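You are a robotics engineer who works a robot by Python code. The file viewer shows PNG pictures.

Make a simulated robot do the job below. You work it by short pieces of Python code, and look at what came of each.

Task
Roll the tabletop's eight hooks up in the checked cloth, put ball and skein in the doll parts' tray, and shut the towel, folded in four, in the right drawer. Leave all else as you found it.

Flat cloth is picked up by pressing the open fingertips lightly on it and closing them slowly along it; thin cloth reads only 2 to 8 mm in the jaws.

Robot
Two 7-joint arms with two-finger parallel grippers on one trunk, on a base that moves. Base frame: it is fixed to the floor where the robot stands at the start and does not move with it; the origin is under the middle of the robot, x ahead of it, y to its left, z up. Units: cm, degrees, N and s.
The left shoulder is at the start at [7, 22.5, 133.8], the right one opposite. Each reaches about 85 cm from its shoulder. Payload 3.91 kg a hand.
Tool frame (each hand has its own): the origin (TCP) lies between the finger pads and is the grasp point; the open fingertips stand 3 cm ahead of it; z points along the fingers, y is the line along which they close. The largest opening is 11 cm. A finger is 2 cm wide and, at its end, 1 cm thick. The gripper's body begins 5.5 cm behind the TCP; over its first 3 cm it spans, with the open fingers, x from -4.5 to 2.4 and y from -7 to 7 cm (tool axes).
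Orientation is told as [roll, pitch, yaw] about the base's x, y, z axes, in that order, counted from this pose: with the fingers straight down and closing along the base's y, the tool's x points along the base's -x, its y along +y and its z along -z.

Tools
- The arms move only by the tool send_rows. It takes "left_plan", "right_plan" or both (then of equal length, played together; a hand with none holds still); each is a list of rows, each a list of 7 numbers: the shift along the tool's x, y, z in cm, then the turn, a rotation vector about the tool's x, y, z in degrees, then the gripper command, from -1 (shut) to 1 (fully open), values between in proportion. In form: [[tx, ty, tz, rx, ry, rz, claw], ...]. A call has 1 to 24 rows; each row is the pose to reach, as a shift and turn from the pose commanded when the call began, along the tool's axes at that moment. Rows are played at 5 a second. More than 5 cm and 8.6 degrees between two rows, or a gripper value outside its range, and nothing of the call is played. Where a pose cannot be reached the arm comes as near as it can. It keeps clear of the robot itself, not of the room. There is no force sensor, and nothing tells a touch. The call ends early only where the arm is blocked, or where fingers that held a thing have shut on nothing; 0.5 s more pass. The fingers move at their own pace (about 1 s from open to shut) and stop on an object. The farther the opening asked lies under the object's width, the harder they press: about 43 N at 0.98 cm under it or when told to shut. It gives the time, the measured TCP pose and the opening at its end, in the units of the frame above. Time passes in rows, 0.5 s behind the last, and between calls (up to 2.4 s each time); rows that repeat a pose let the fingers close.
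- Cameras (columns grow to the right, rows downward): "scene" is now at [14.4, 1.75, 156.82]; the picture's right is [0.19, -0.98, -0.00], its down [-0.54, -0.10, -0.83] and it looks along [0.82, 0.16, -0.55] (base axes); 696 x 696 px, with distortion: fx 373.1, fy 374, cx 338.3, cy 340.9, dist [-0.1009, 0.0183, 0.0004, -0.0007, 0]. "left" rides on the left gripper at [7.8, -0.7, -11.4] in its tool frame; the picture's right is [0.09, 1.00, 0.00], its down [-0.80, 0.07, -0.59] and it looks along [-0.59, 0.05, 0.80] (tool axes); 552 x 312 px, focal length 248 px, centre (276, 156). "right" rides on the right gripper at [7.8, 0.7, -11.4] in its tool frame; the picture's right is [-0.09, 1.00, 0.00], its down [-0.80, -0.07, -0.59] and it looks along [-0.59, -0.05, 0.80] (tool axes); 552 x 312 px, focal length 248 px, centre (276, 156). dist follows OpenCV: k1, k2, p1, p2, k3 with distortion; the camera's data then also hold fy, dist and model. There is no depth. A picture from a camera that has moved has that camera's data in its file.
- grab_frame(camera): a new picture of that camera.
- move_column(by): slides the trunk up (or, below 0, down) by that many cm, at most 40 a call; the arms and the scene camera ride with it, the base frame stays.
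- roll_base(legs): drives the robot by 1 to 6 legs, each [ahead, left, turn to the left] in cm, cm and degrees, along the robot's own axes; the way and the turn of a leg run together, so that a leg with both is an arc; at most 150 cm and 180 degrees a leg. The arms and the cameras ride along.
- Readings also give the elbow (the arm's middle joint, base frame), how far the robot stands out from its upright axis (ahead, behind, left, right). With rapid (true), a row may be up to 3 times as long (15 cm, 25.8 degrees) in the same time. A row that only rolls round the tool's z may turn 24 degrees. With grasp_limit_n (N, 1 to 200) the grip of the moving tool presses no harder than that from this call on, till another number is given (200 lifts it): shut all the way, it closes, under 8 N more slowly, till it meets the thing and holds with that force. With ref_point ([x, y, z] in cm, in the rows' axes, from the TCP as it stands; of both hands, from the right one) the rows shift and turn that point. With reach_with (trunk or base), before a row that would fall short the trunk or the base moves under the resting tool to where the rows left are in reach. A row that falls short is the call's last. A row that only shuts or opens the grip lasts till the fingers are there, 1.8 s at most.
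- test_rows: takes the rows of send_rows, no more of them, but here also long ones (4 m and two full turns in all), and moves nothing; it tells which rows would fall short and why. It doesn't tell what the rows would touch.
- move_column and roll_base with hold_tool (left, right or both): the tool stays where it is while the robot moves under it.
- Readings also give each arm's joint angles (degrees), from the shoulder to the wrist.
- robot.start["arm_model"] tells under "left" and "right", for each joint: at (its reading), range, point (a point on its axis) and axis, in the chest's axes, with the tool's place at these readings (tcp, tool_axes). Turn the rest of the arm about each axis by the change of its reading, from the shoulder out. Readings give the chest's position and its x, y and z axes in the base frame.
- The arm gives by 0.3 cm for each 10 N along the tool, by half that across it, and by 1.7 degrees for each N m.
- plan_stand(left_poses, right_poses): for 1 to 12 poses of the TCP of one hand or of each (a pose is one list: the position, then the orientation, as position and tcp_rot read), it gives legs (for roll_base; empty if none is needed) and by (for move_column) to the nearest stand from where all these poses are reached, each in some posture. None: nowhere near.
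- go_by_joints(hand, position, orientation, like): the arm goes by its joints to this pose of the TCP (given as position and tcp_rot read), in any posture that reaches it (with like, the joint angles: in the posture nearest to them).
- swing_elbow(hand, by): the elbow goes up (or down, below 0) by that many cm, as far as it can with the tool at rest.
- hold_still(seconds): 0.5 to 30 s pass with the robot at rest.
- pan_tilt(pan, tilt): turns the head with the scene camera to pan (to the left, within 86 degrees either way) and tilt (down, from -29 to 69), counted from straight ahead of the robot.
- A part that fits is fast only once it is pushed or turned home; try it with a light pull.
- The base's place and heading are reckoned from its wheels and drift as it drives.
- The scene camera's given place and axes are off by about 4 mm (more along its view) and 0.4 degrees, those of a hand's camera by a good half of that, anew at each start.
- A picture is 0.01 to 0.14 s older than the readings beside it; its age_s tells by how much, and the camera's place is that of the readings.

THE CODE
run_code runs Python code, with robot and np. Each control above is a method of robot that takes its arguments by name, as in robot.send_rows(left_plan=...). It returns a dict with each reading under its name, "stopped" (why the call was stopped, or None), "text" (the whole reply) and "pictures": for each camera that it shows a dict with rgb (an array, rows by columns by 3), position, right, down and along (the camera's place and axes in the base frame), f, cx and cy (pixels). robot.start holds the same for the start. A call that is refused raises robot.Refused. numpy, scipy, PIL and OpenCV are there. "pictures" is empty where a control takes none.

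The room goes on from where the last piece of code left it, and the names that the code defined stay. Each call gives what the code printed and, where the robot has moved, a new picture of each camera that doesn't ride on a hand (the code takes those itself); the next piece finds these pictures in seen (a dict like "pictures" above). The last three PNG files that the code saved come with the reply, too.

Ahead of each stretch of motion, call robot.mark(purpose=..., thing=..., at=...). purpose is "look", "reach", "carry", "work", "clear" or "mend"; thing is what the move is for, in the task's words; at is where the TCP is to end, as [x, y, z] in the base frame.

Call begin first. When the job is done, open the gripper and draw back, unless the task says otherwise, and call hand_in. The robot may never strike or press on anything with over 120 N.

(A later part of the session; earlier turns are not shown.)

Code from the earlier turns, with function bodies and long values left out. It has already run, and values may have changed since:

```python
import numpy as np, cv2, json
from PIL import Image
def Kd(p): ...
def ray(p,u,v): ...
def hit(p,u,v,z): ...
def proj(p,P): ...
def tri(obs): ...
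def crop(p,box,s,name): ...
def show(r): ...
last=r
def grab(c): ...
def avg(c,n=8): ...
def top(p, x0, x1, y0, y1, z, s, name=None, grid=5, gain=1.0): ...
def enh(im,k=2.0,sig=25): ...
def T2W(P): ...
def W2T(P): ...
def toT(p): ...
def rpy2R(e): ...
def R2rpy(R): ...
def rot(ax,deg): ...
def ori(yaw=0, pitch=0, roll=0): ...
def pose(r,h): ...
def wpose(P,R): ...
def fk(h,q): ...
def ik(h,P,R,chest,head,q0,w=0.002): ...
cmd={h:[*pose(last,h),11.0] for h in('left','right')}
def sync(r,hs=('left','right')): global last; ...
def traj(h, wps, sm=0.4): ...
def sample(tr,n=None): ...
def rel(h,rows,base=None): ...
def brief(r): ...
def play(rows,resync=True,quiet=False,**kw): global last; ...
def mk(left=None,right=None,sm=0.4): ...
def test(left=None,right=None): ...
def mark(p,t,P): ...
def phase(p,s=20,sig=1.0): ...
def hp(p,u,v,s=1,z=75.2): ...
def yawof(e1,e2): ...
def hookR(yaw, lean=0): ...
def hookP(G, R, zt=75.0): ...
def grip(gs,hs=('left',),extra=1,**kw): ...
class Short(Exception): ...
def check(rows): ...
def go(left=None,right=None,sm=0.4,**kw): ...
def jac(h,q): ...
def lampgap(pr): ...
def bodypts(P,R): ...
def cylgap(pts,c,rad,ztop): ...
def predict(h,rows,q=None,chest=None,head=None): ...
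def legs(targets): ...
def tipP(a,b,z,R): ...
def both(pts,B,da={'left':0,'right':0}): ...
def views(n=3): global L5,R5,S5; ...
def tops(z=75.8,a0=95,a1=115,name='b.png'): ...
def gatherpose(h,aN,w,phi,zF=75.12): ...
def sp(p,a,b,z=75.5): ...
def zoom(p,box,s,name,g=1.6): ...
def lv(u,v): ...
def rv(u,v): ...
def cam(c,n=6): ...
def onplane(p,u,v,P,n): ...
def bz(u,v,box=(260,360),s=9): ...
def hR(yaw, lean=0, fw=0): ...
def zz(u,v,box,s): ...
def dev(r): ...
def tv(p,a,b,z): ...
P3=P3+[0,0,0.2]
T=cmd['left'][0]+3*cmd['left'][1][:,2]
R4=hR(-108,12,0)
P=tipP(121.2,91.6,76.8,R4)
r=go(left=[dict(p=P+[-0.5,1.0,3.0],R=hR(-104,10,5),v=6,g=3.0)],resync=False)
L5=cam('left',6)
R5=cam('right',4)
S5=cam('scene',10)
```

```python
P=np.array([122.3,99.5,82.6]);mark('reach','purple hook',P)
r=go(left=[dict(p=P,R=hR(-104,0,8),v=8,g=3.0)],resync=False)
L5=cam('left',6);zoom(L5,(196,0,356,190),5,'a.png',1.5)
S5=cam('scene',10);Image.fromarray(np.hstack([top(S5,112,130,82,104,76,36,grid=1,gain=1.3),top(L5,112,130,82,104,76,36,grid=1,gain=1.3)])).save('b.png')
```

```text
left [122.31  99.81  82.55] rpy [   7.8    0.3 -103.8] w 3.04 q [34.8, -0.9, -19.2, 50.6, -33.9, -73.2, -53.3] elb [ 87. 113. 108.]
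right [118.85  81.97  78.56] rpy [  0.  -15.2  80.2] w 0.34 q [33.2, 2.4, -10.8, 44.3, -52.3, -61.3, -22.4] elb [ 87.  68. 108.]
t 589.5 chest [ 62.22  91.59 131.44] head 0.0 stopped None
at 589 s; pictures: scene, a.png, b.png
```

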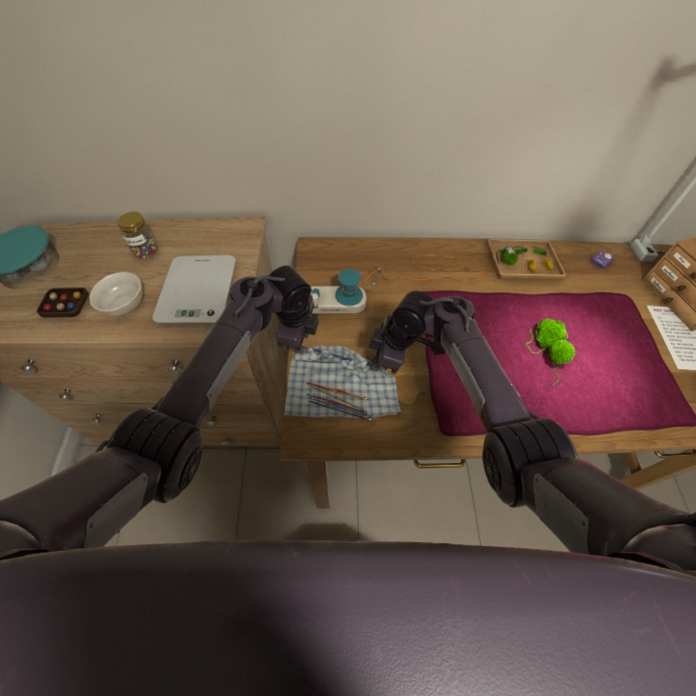

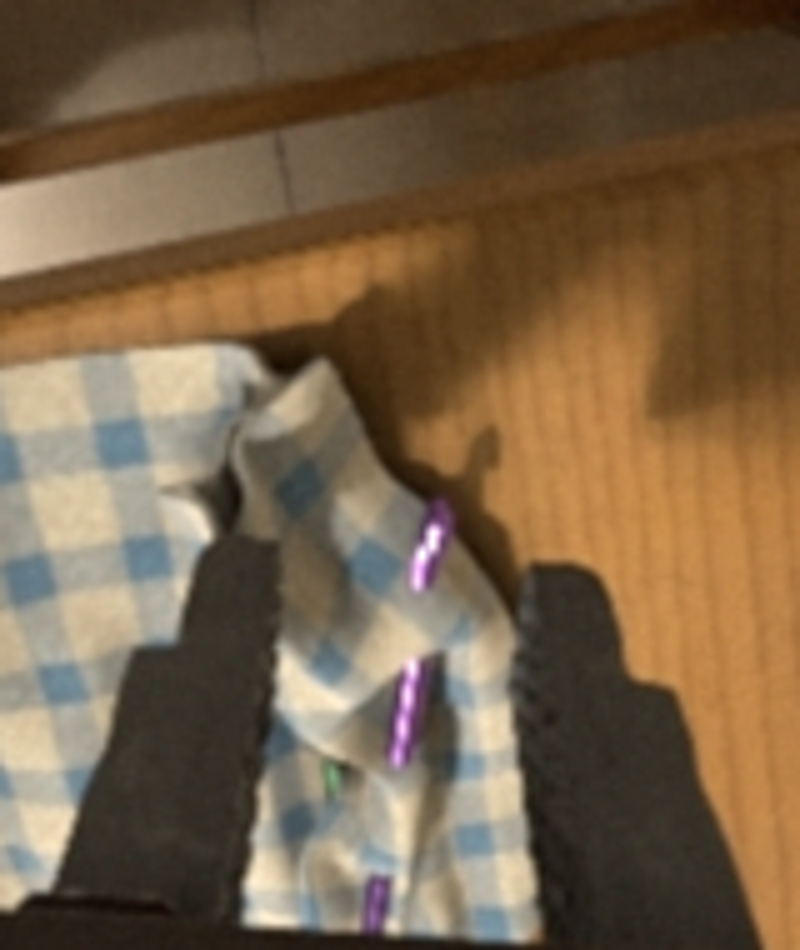

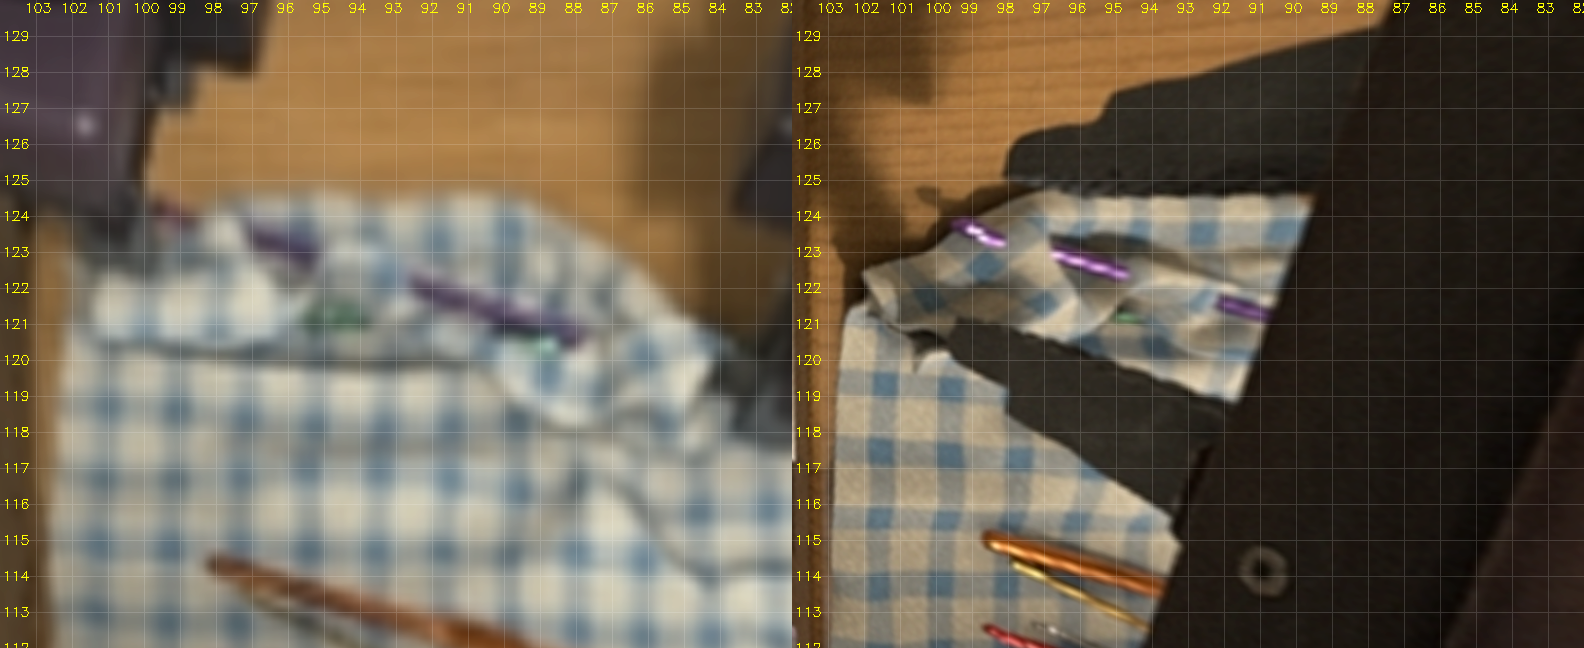

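```python
R3=hR(-107,0,5);P3=tipP(123.8,99.55,76.2,R3)
mark('reach','purple hook',P3)
r=go(left=[dict(p=P3+[0,0,2],R=R3,v=5,g=1.3),dict(p=P3,v=2.5)],resync=False)
L5=cam('left',6);zoom(L5,(226,60,336,180),7,'a.png',1.7)
S5=cam('scene',10);zoom(S5,(275,330,385,380),13,'b.png',1.4)
```

```text
left [123.53  99.97  79.13] rpy [   4.8    0.1 -106.5] w 1.33 q [43.5, -3.5, -21.5, 30.7, -29.0, -65.0, -60.7] elb [ 91. 112. 111.]
right [118.86  81.95  78.56] rpy [  0.  -15.2  80.2] w 0.34 q [33.2, 2.5, -10.8, 44.3, -52.3, -61.3, -22.4] elb [ 87.  68. 107.]
t 591.9 chest [ 62.24  91.58 131.44] head 0.0 stopped None
at 592 s; pictures: scene, a.png, b.png
```

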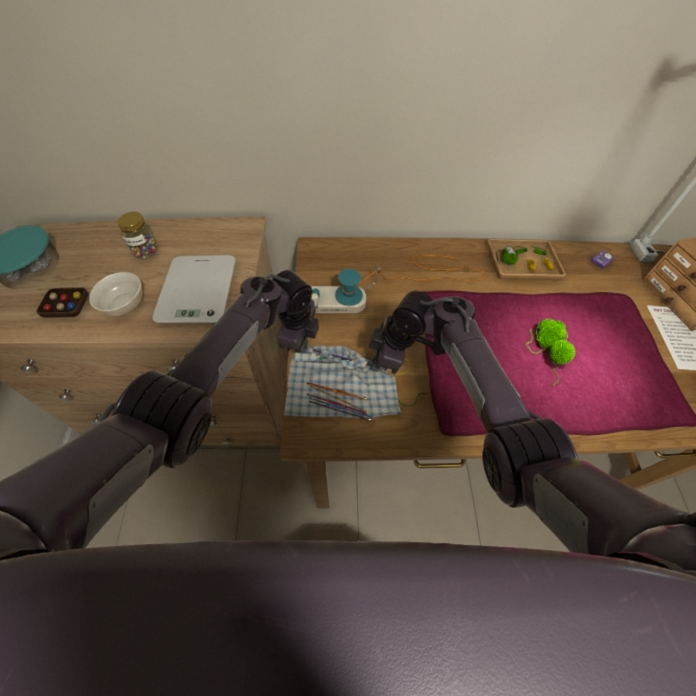

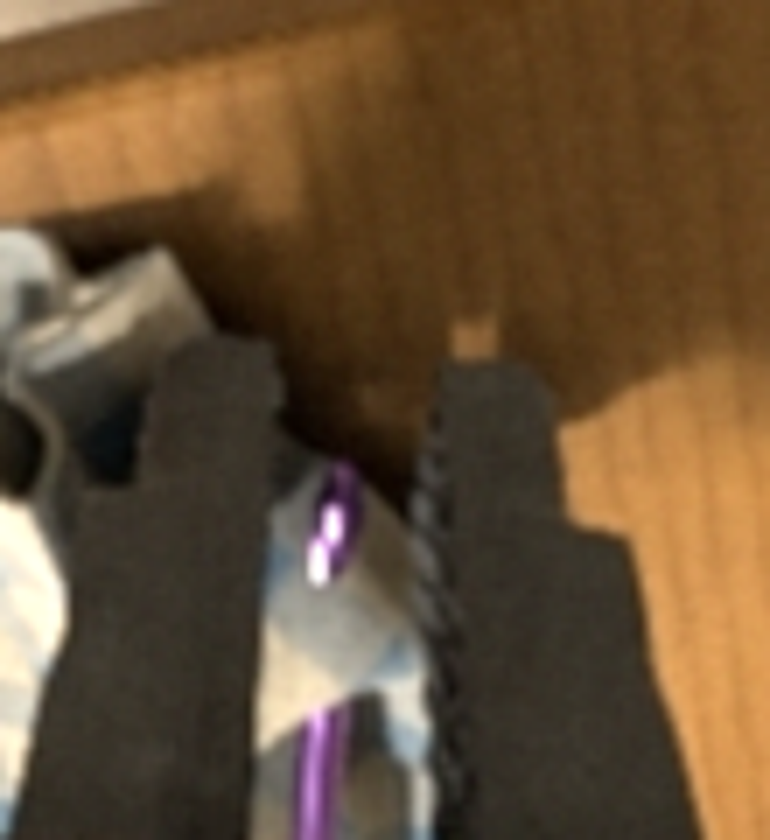

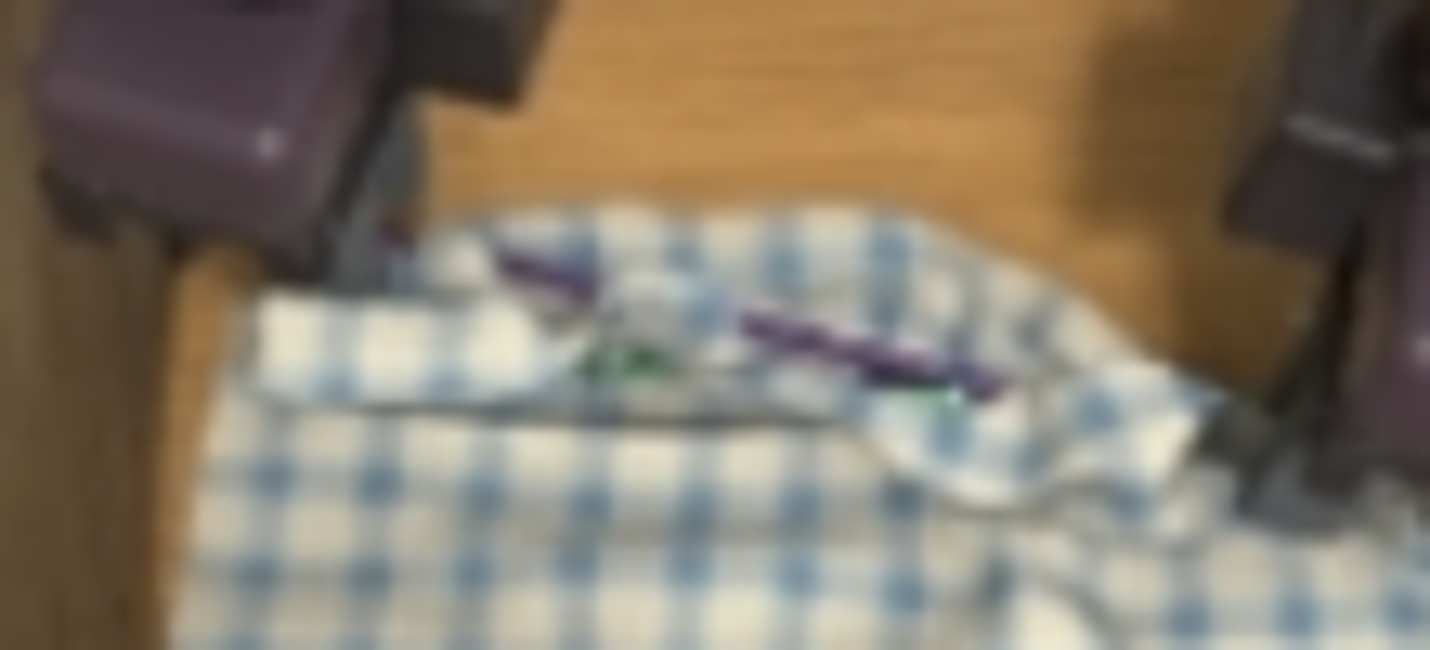

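```python
for z in(75.6,76,76.4,76.8): print(z,hit(L5,*zz(345,465,(226,60),7),z).round(2),hit(L5,*zz(320,585,(226,60),7),z).round(2),hit(L5,*zz(325,710,(226,60),7),z).round(2))
X,e=tri([(L5,*zz(325,710,(226,60),7)),(S5,*zz(498,262,(275,330),13))]);print(X,e)
X,e=tri([(L5,*zz(320,585,(226,60),7)),(S5,*zz(415,243,(275,330),13))]);print(X,e)
P,R=pose(last,'left');print(P+3*R[:,2])
```

```text
75.6 [123.65  99.35  75.6 ] [123.11  98.03  75.6 ] [122.82  96.43  75.6 ]
76 [123.66  99.58  76.  ] [123.14  98.3   76.  ] [122.86  96.74  76.  ]
76.4 [123.68  99.81  76.4 ] [123.17  98.57  76.4 ] [122.9   97.05  76.4 ]
76.8 [123.69 100.05  76.8 ] [123.2   98.83  76.8 ] [122.93  97.36  76.8 ]
[122.94  97.1   76.53] [0.05599682623483426, 0.05599682623483378]
[123.25  98.66  76.66] [0.08864548998631594, 0.08864548998633463]
[123.77  99.9   76.14]
at 592 s; pictures: none, as the robot has not moved
```

```python
P3=P3+[-0.15,-0.1,0.15]
r=go(left=[dict(p=P3,v=2)],resync=False,quiet=True)
r=grip([0.8,0],extra=3,grasp_limit_n=60)
if 0.1<r['left_width']<0.8:
    R4=hR(-98,0,5);P=tipP(122.0,103.7,77.3,R4);mark('mend','purple hook',P)
    r=go(left=[dict(p=P3+[-0.2,0.3,0.7],v=2),dict(p=P,R=R4,v=2.5)],resync=False);print(dev(r))
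views();zoom(S5,(255,330,395,400),10,'b.png',1.4)
```

```text
left [123.41  99.85  79.35] rpy [   4.6    0.1 -106.9] w 0.31 q [43.2, -3.4, -21.4, 31.6, -29.7, -65.7, -60.4] elb [ 90. 112. 111.]
right [118.86  81.95  78.56] rpy [  0.  -15.2  80.2] w 0.34 q [33.2, 2.5, -10.8, 44.3, -52.3, -61.3, -22.4] elb [ 87.  68. 107.]
t 594.4 chest [ 62.24  91.58 131.44] head 0.0 stopped None
left [121.6  103.53  80.35] rpy [  4.7  -0.6 -98.2] w 0.31 q [34.4, 1.0, -15.7, 47.4, -34.4, -72.6, -51.7] elb [ 87. 114. 108.]
right [118.91  82.64  78.65] rpy [ -0.1 -16.   80.5] w 0.34 q [33.3, 2.0, -10.8, 44.0, -52.3, -60.7, -22.6] elb [ 87.  68. 108.]
t 597.5 chest [ 62.23  91.65 131.44] head -0.1 stopped None
[array([-0.14, -0.2 ,  0.06]), array([0.04, 0.81, 0.15])]
at 599 s; pictures: scene, a.png, c.png, b.png
```

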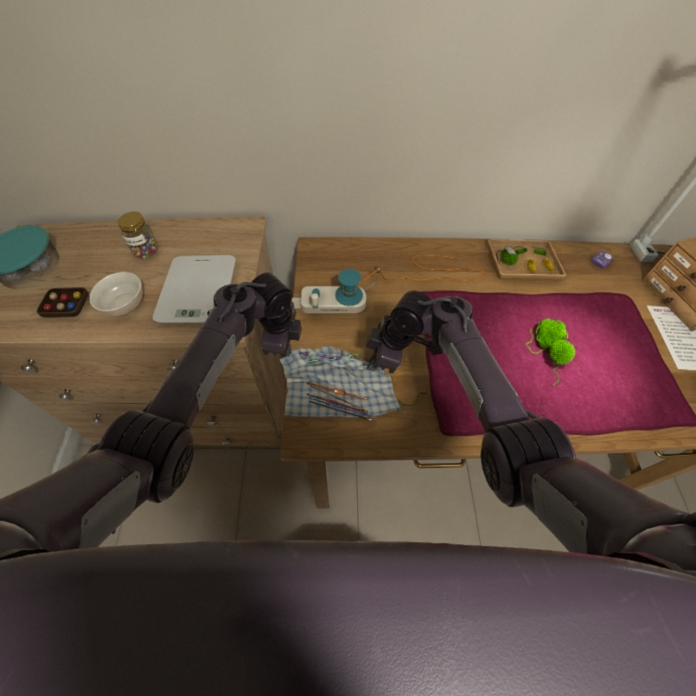

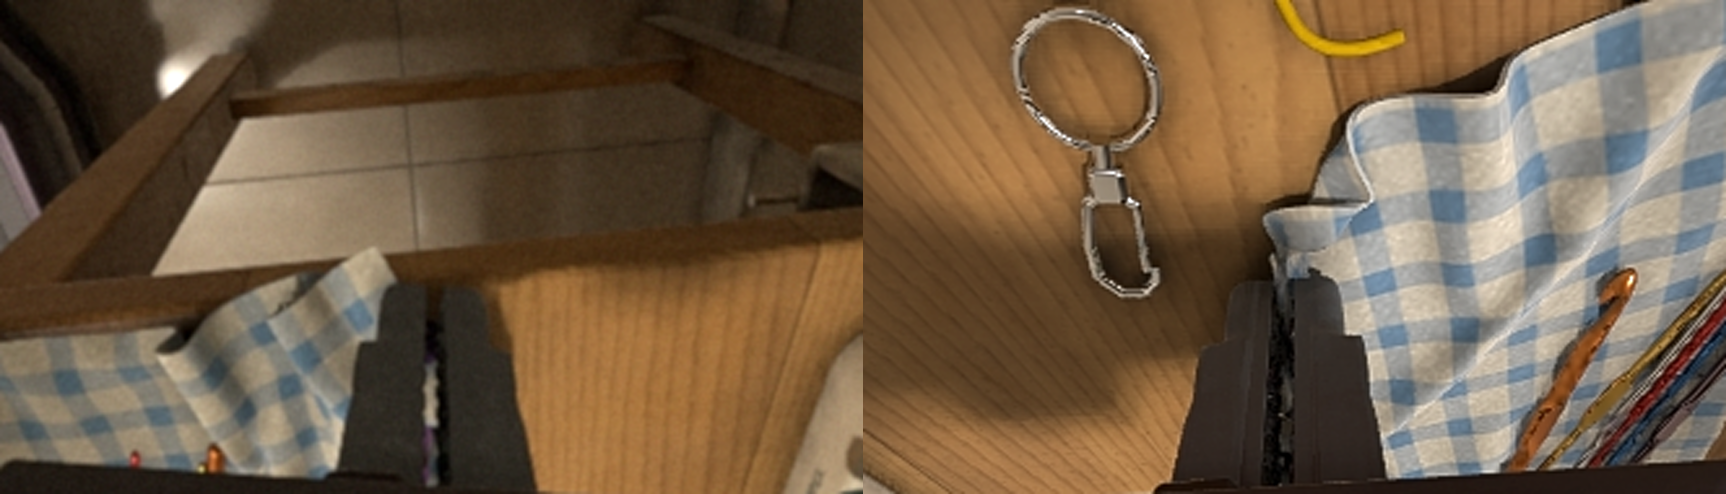

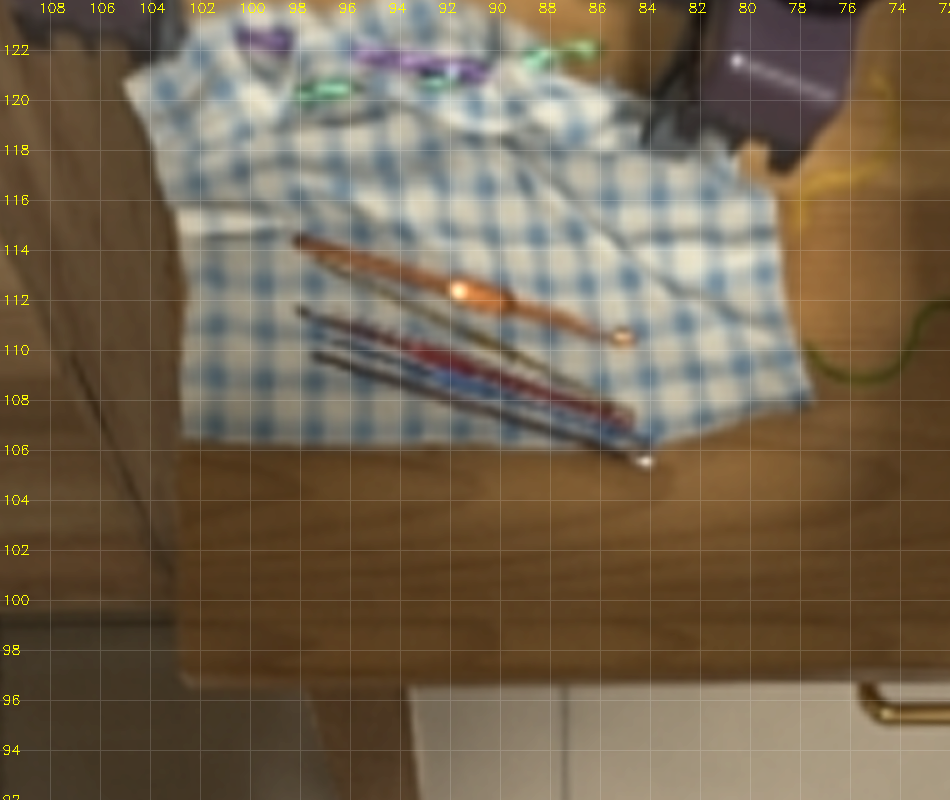

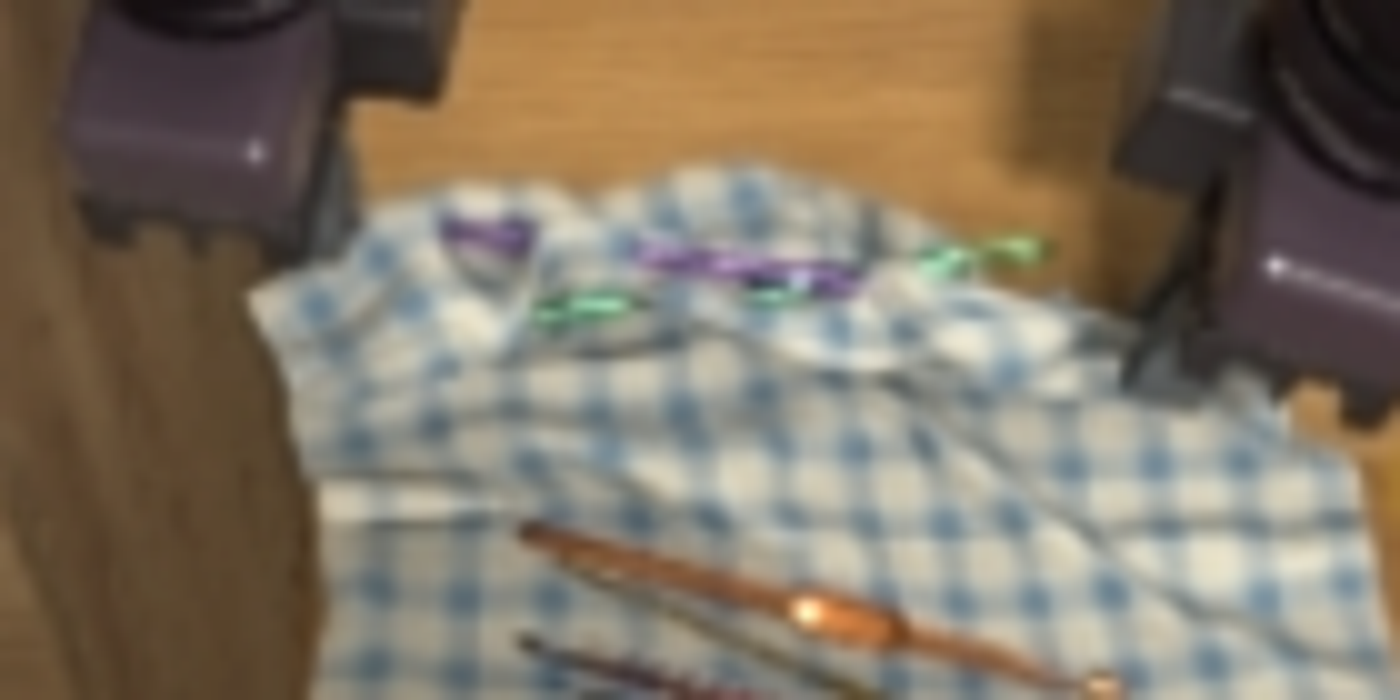

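```python
r=grip([0],hs=('right',),extra=0,grasp_limit_n=50,quiet=True)
mark('mend','purple hook',[119,109,80.5])
for a,b,yw in((121.2,104.7,-95),(120.4,105.7,-93),(119.7,106.7,-91),(119.4,107.7,-90),(119.2,109,-90)):
    R4=hR(yw,0,5);r=go(left=[dict(p=tipP(a,b,77.4,R4),R=R4,v=2.5)],sm=0.2,resync=False,quiet=True);d=dev(r);print(b,d,r['left_width'],r['right_width'])
    if d[1][1]>1.15 or r['left_width']<0.1: break
views();zoom(S5,(245,330,395,400),10,'b.png',1.4)
```

```text
104.7 [array([-0.15, -0.23,  0.01]), array([0.  , 0.78, 0.13])] 0.31 0.31
105.7 [array([-0.1 , -0.03,  0.08]), array([-0.02,  1.11,  0.11])] 0.28 0.31
106.7 [array([-0.06, -0.35,  0.13]), array([-0.04,  0.67,  0.1 ])] 0.31 0.31
107.7 [array([-0.14,  0.16,  0.07]), array([-0.01,  0.13,  0.04])] 0.31 0.31
109 [array([-0.18,  0.26,  0.12]), array([-0.02,  0.26,  0.05])] 0.31 0.31
at 608 s; pictures: scene, a.png, c.png, b.png
```

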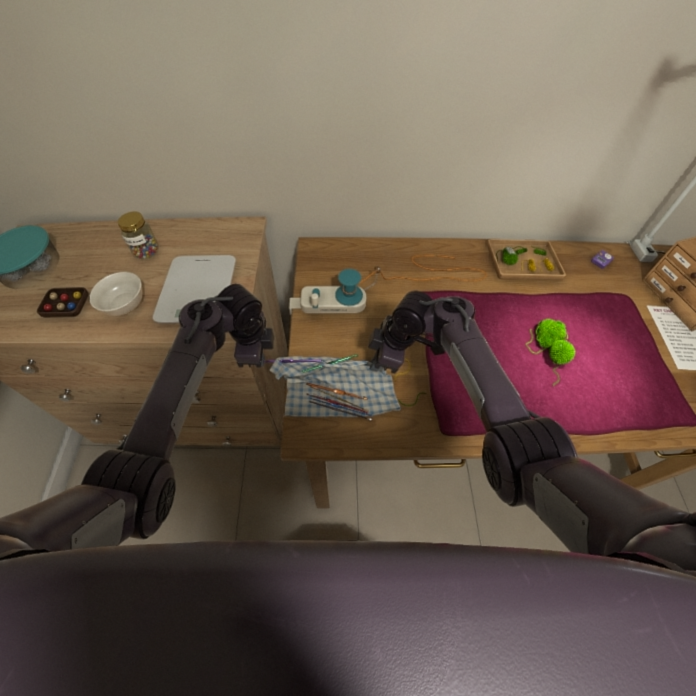

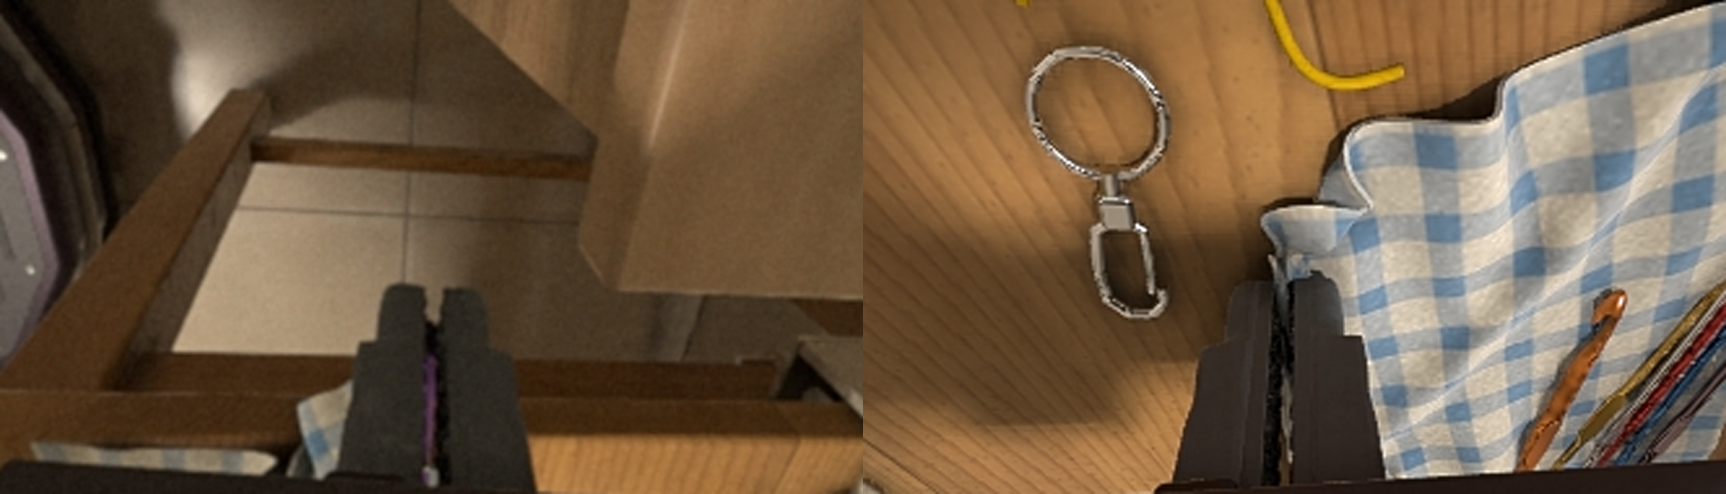

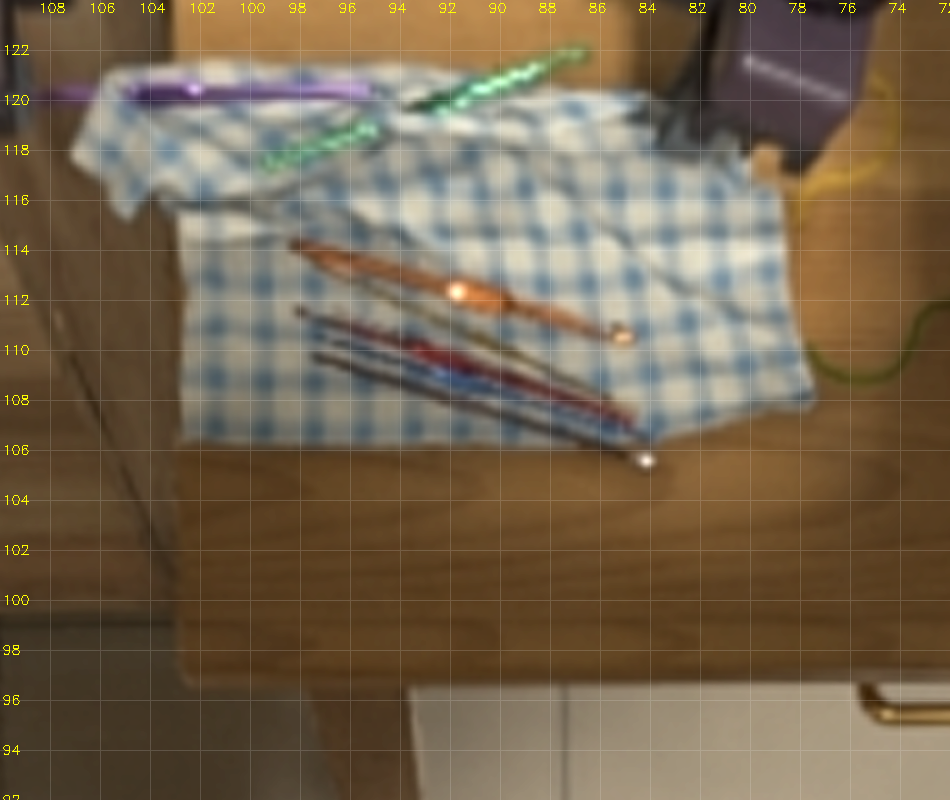

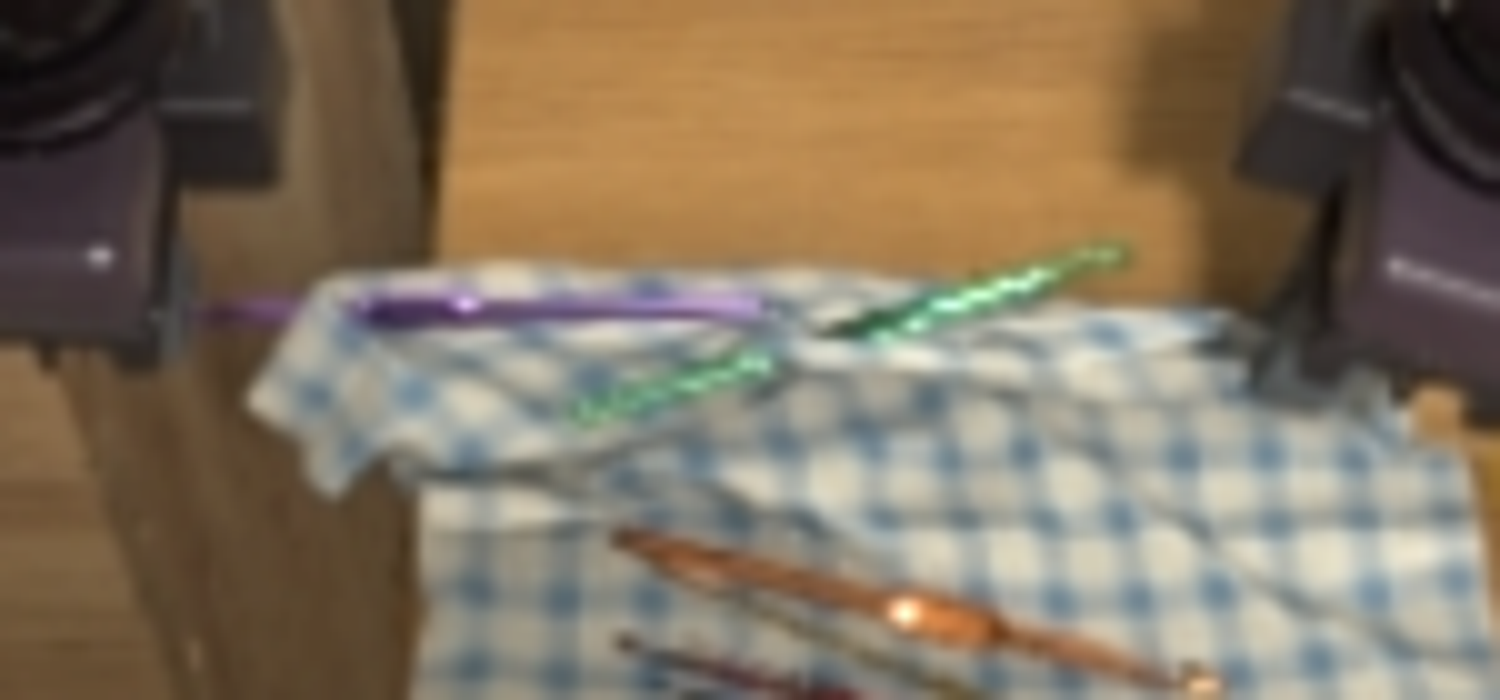

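```python
mark('mend','purple hook',[116.5,121,80.6])
for a,b,yw in((118.6,111.5,-88),(118.0,114.5,-87),(117.4,118,-87),(117.0,121.5,-87)):
    R4=hR(yw,0,5);r=go(left=[dict(p=tipP(a,b,77.6,R4),R=R4,v=3)],sm=0.2,resync=False,quiet=True);d=dev(r);print(b,d,r['left_width'],r['right_width'])
    if d[1][1]>1.15 or r['left_width']<0.1: break
views();zoom(S5,(205,330,395,410),8,'b.png',1.4)
```

```text
111.5 [array([-0.14,  0.31,  0.09]), array([-0.01,  0.17,  0.04])] 0.31 0.31
114.5 [array([-0.05,  0.29, -0.02]), array([-0.  ,  0.15,  0.03])] 0.31 0.31
118 [array([-0.05,  0.28,  0.03]), array([-0.01,  0.16,  0.04])] 0.31 0.31
121.5 [array([-0.05,  0.3 ,  0.06]), array([-0.01,  0.16,  0.04])] 0.28 0.31
at 616 s; pictures: scene, a.png, c.png, b.png
```

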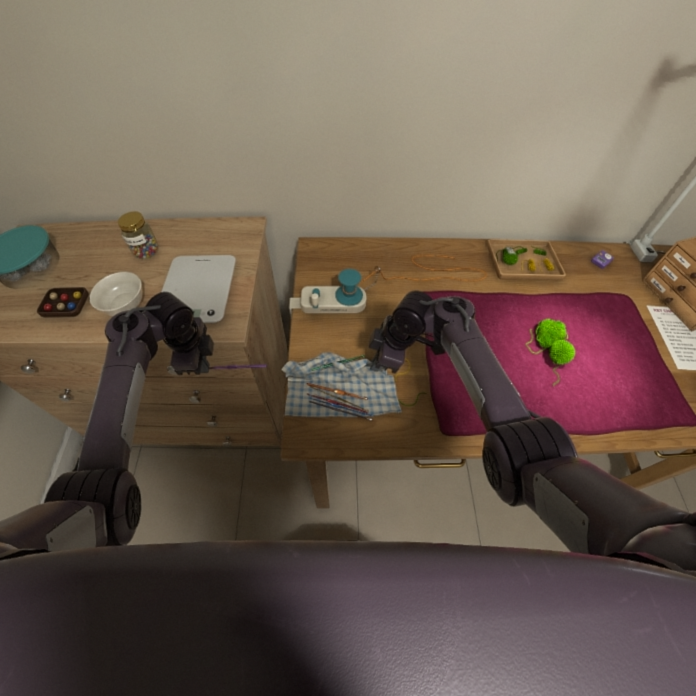

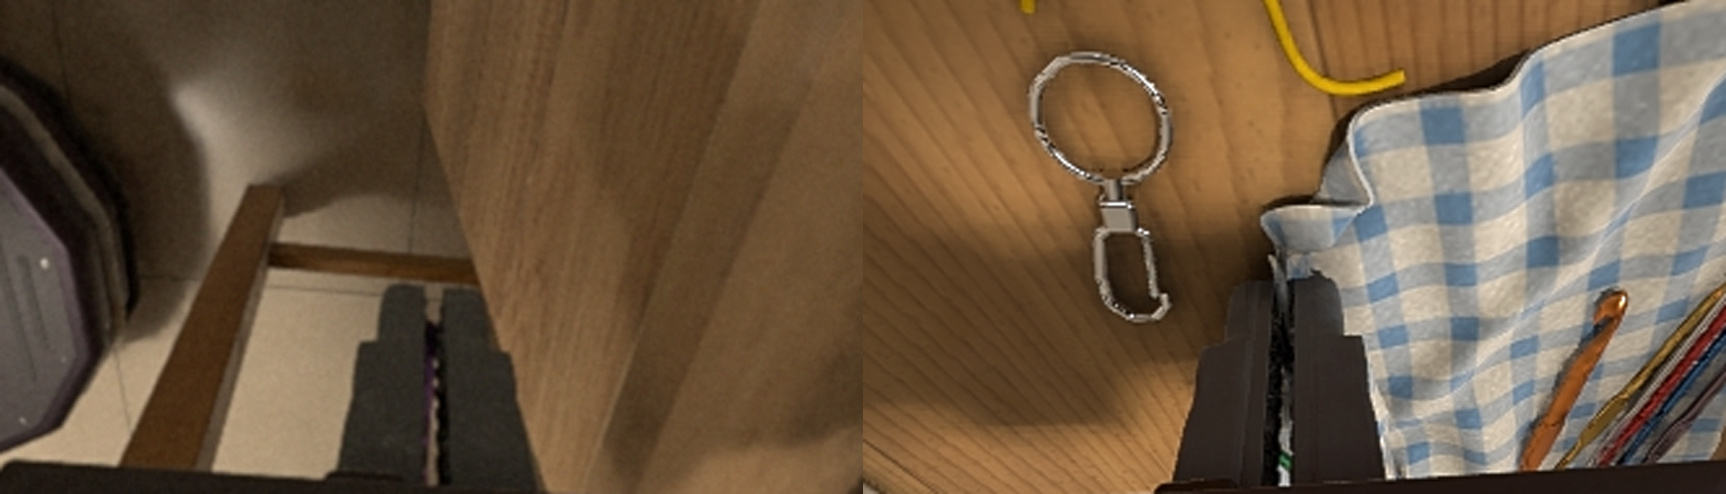

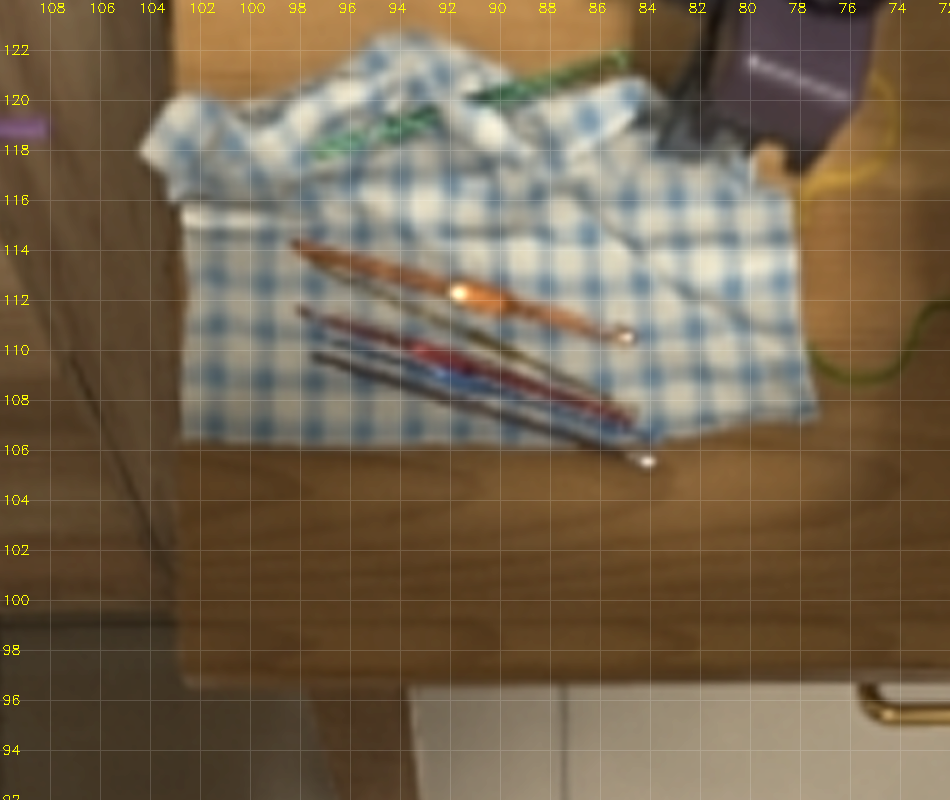

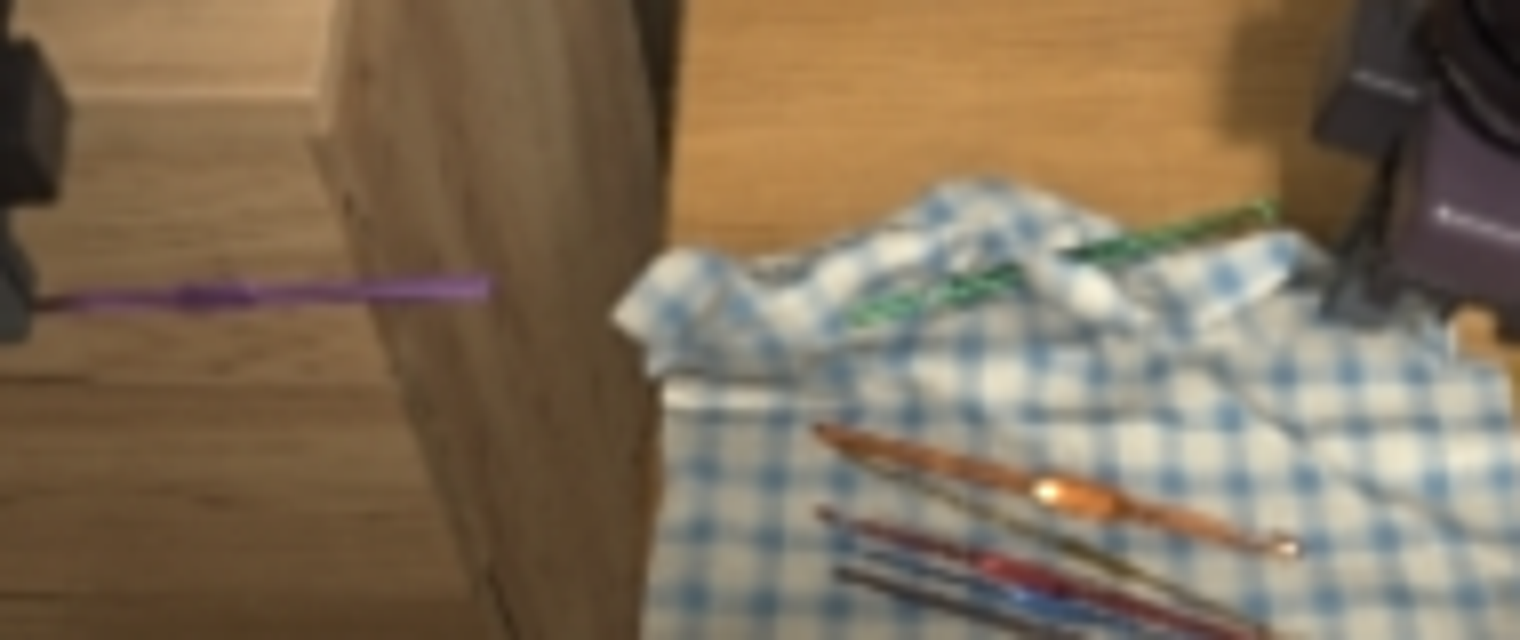

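```python
R1=hR(-104,0,5);P1=tipP(115.5,97.6,76.1,R1)
mark('carry','purple hook',P1)
r=go(left=[dict(p=cmd['left'][0]+[-1,-2,2.5],v=10),dict(p=P1+[0,2,3.6],R=R1,v=16),dict(p=P1+[0,0,1.4],v=8),dict(p=P1,v=5)],resync=False,quiet=True)
R2=hR(-75,0,4);P2=tipP(118.2,95.8,79.0,R2)
mark('reach','green hook',P2)
r=grip([1.0,1.3],extra=1,quiet=True)
r=go(left=[dict(p=P1+[0.2,0.2,2.8],v=10),dict(p=P2,R=R2,v=10,g=1.8)],resync=False)
views();Image.fromarray(np.hstack([top(S5,108,128,82,104,76,36,grid=1,gain=1.3),top(L5,108,128,82,104,76,36,grid=1,gain=1.3)])).save('b.png')
```

```text
left [118.04  95.97  81.98] rpy [  3.9   0.4 -74.6] w 1.89 q [28.8, -5.3, -21.6, 56.9, -22.8, -81.8, -30.4] elb [ 85. 111. 106.]
right [118.85  81.94  78.54] rpy [  0.1 -15.2  80.3] w 0.31 q [33.4, 2.4, -10.8, 43.9, -52.3, -61.3, -22.6] elb [ 87.  68. 108.]
t 622.7 chest [ 62.18  91.57 131.43] head 0.0 stopped None
at 623 s; pictures: scene, a.png, c.png, b.png
```

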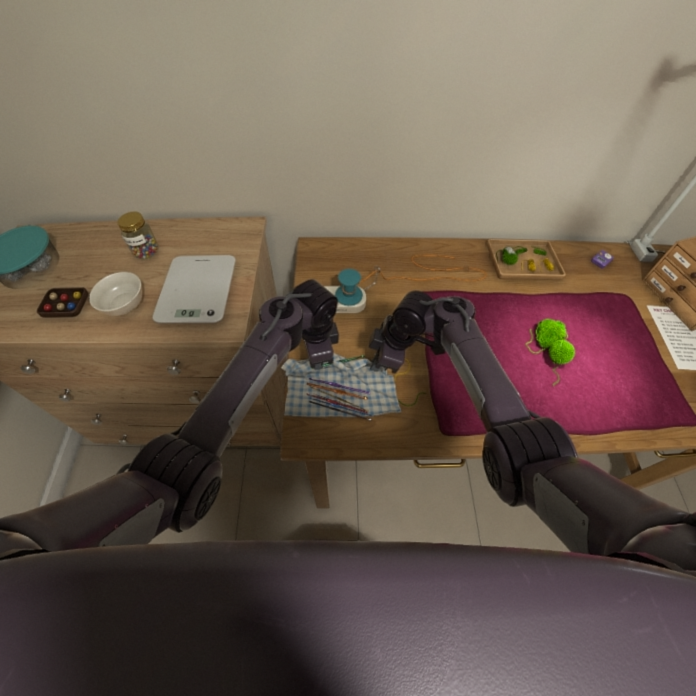

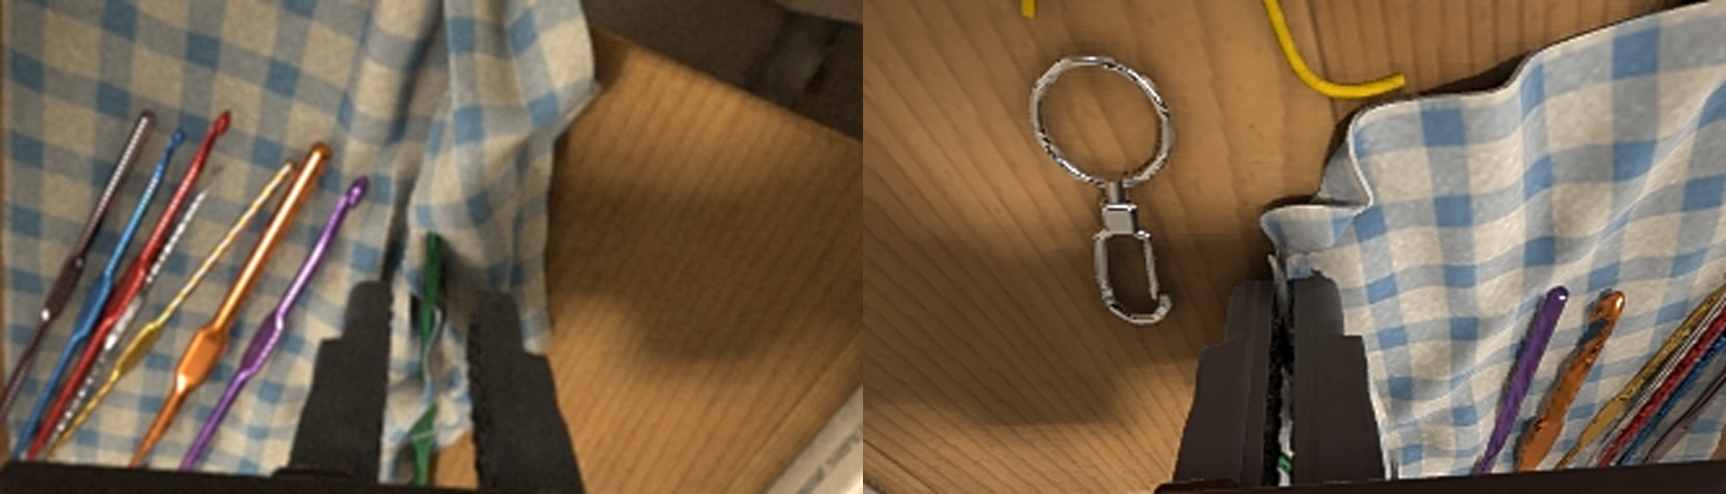

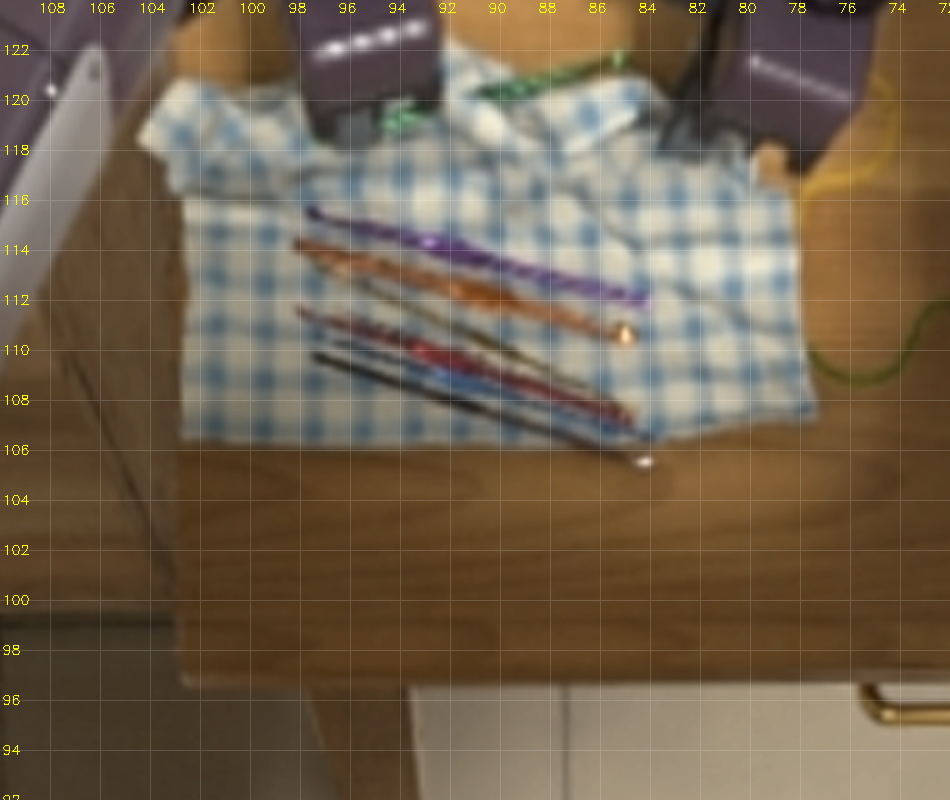

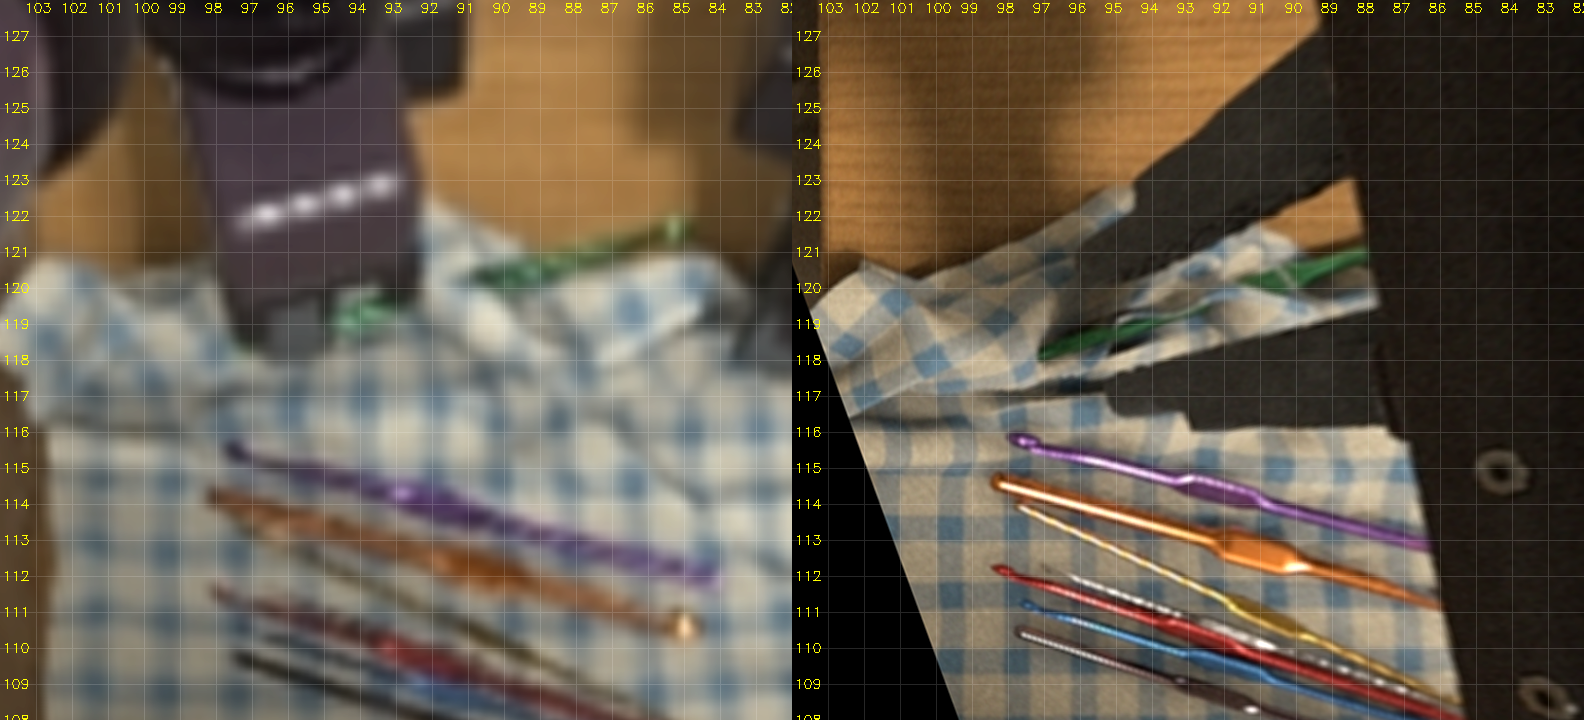

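```python
RL=ori(-85,0);PL=np.array([118.6,101.9,78.15]);mark('mend','checked cloth',PL)
r=go(left=[dict(p=PL+[0,0,3.2],R=RL,v=9,g=3.6),dict(p=PL,v=4)],resync=False,quiet=True)
r=grip([2.8,2.0,1.2,0],extra=3,grasp_limit_n=40)
RR=hR(106,0,4);PR=tipP(120.8,86.0,79.6,RR);mark('reach','green hook',PR)
r=grip([1.0,1.8],hs=('right',),extra=2,quiet=True)
r=go(right=[dict(p=cmd['right'][0]+[0,-0.5,3.8],v=7),dict(p=PR,R=RR,v=8,g=2.0)],resync=False)
views();Image.fromarray(np.hstack([top(S5,110,130,76,98,76.5,36,grid=1,gain=1.3),top(R5,110,130,76,98,76.5,36,grid=1,gain=1.3)])).save('b.png')
```

```text
left [118.72 102.14  78.31] rpy [ -0.4   0.4 -84.9] w 0.59 q [32.4, -1.7, -15.5, 46.2, -29.8, -76.6, -41.8] elb [ 86. 113. 107.]
right [118.83  81.94  78.55] rpy [  0.1 -15.2  80.3] w 0.31 q [33.5, 2.4, -10.8, 43.7, -52.2, -61.2, -22.7] elb [ 87.  68. 108.]
t 632.1 chest [ 62.13  91.58 131.43] head 0.0 stopped None
left [118.74 102.16  78.31] rpy [ -0.4   0.3 -84.9] w 0.47 q [32.3, -1.6, -15.5, 46.4, -29.9, -76.6, -41.8] elb [ 86. 113. 107.]
right [120.57  86.02  82.7 ] rpy [ -3.8  -0.1 106.1] w 1.83 q [42.5, -0.9, -27.4, 41.6, -53.3, -68.5, -32.0] elb [ 90.  70. 111.]
t 636.2 chest [ 62.17  91.59 131.43] head 0.0 stopped None
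at 636 s; pictures: scene, a.png, c.png, b.png
```

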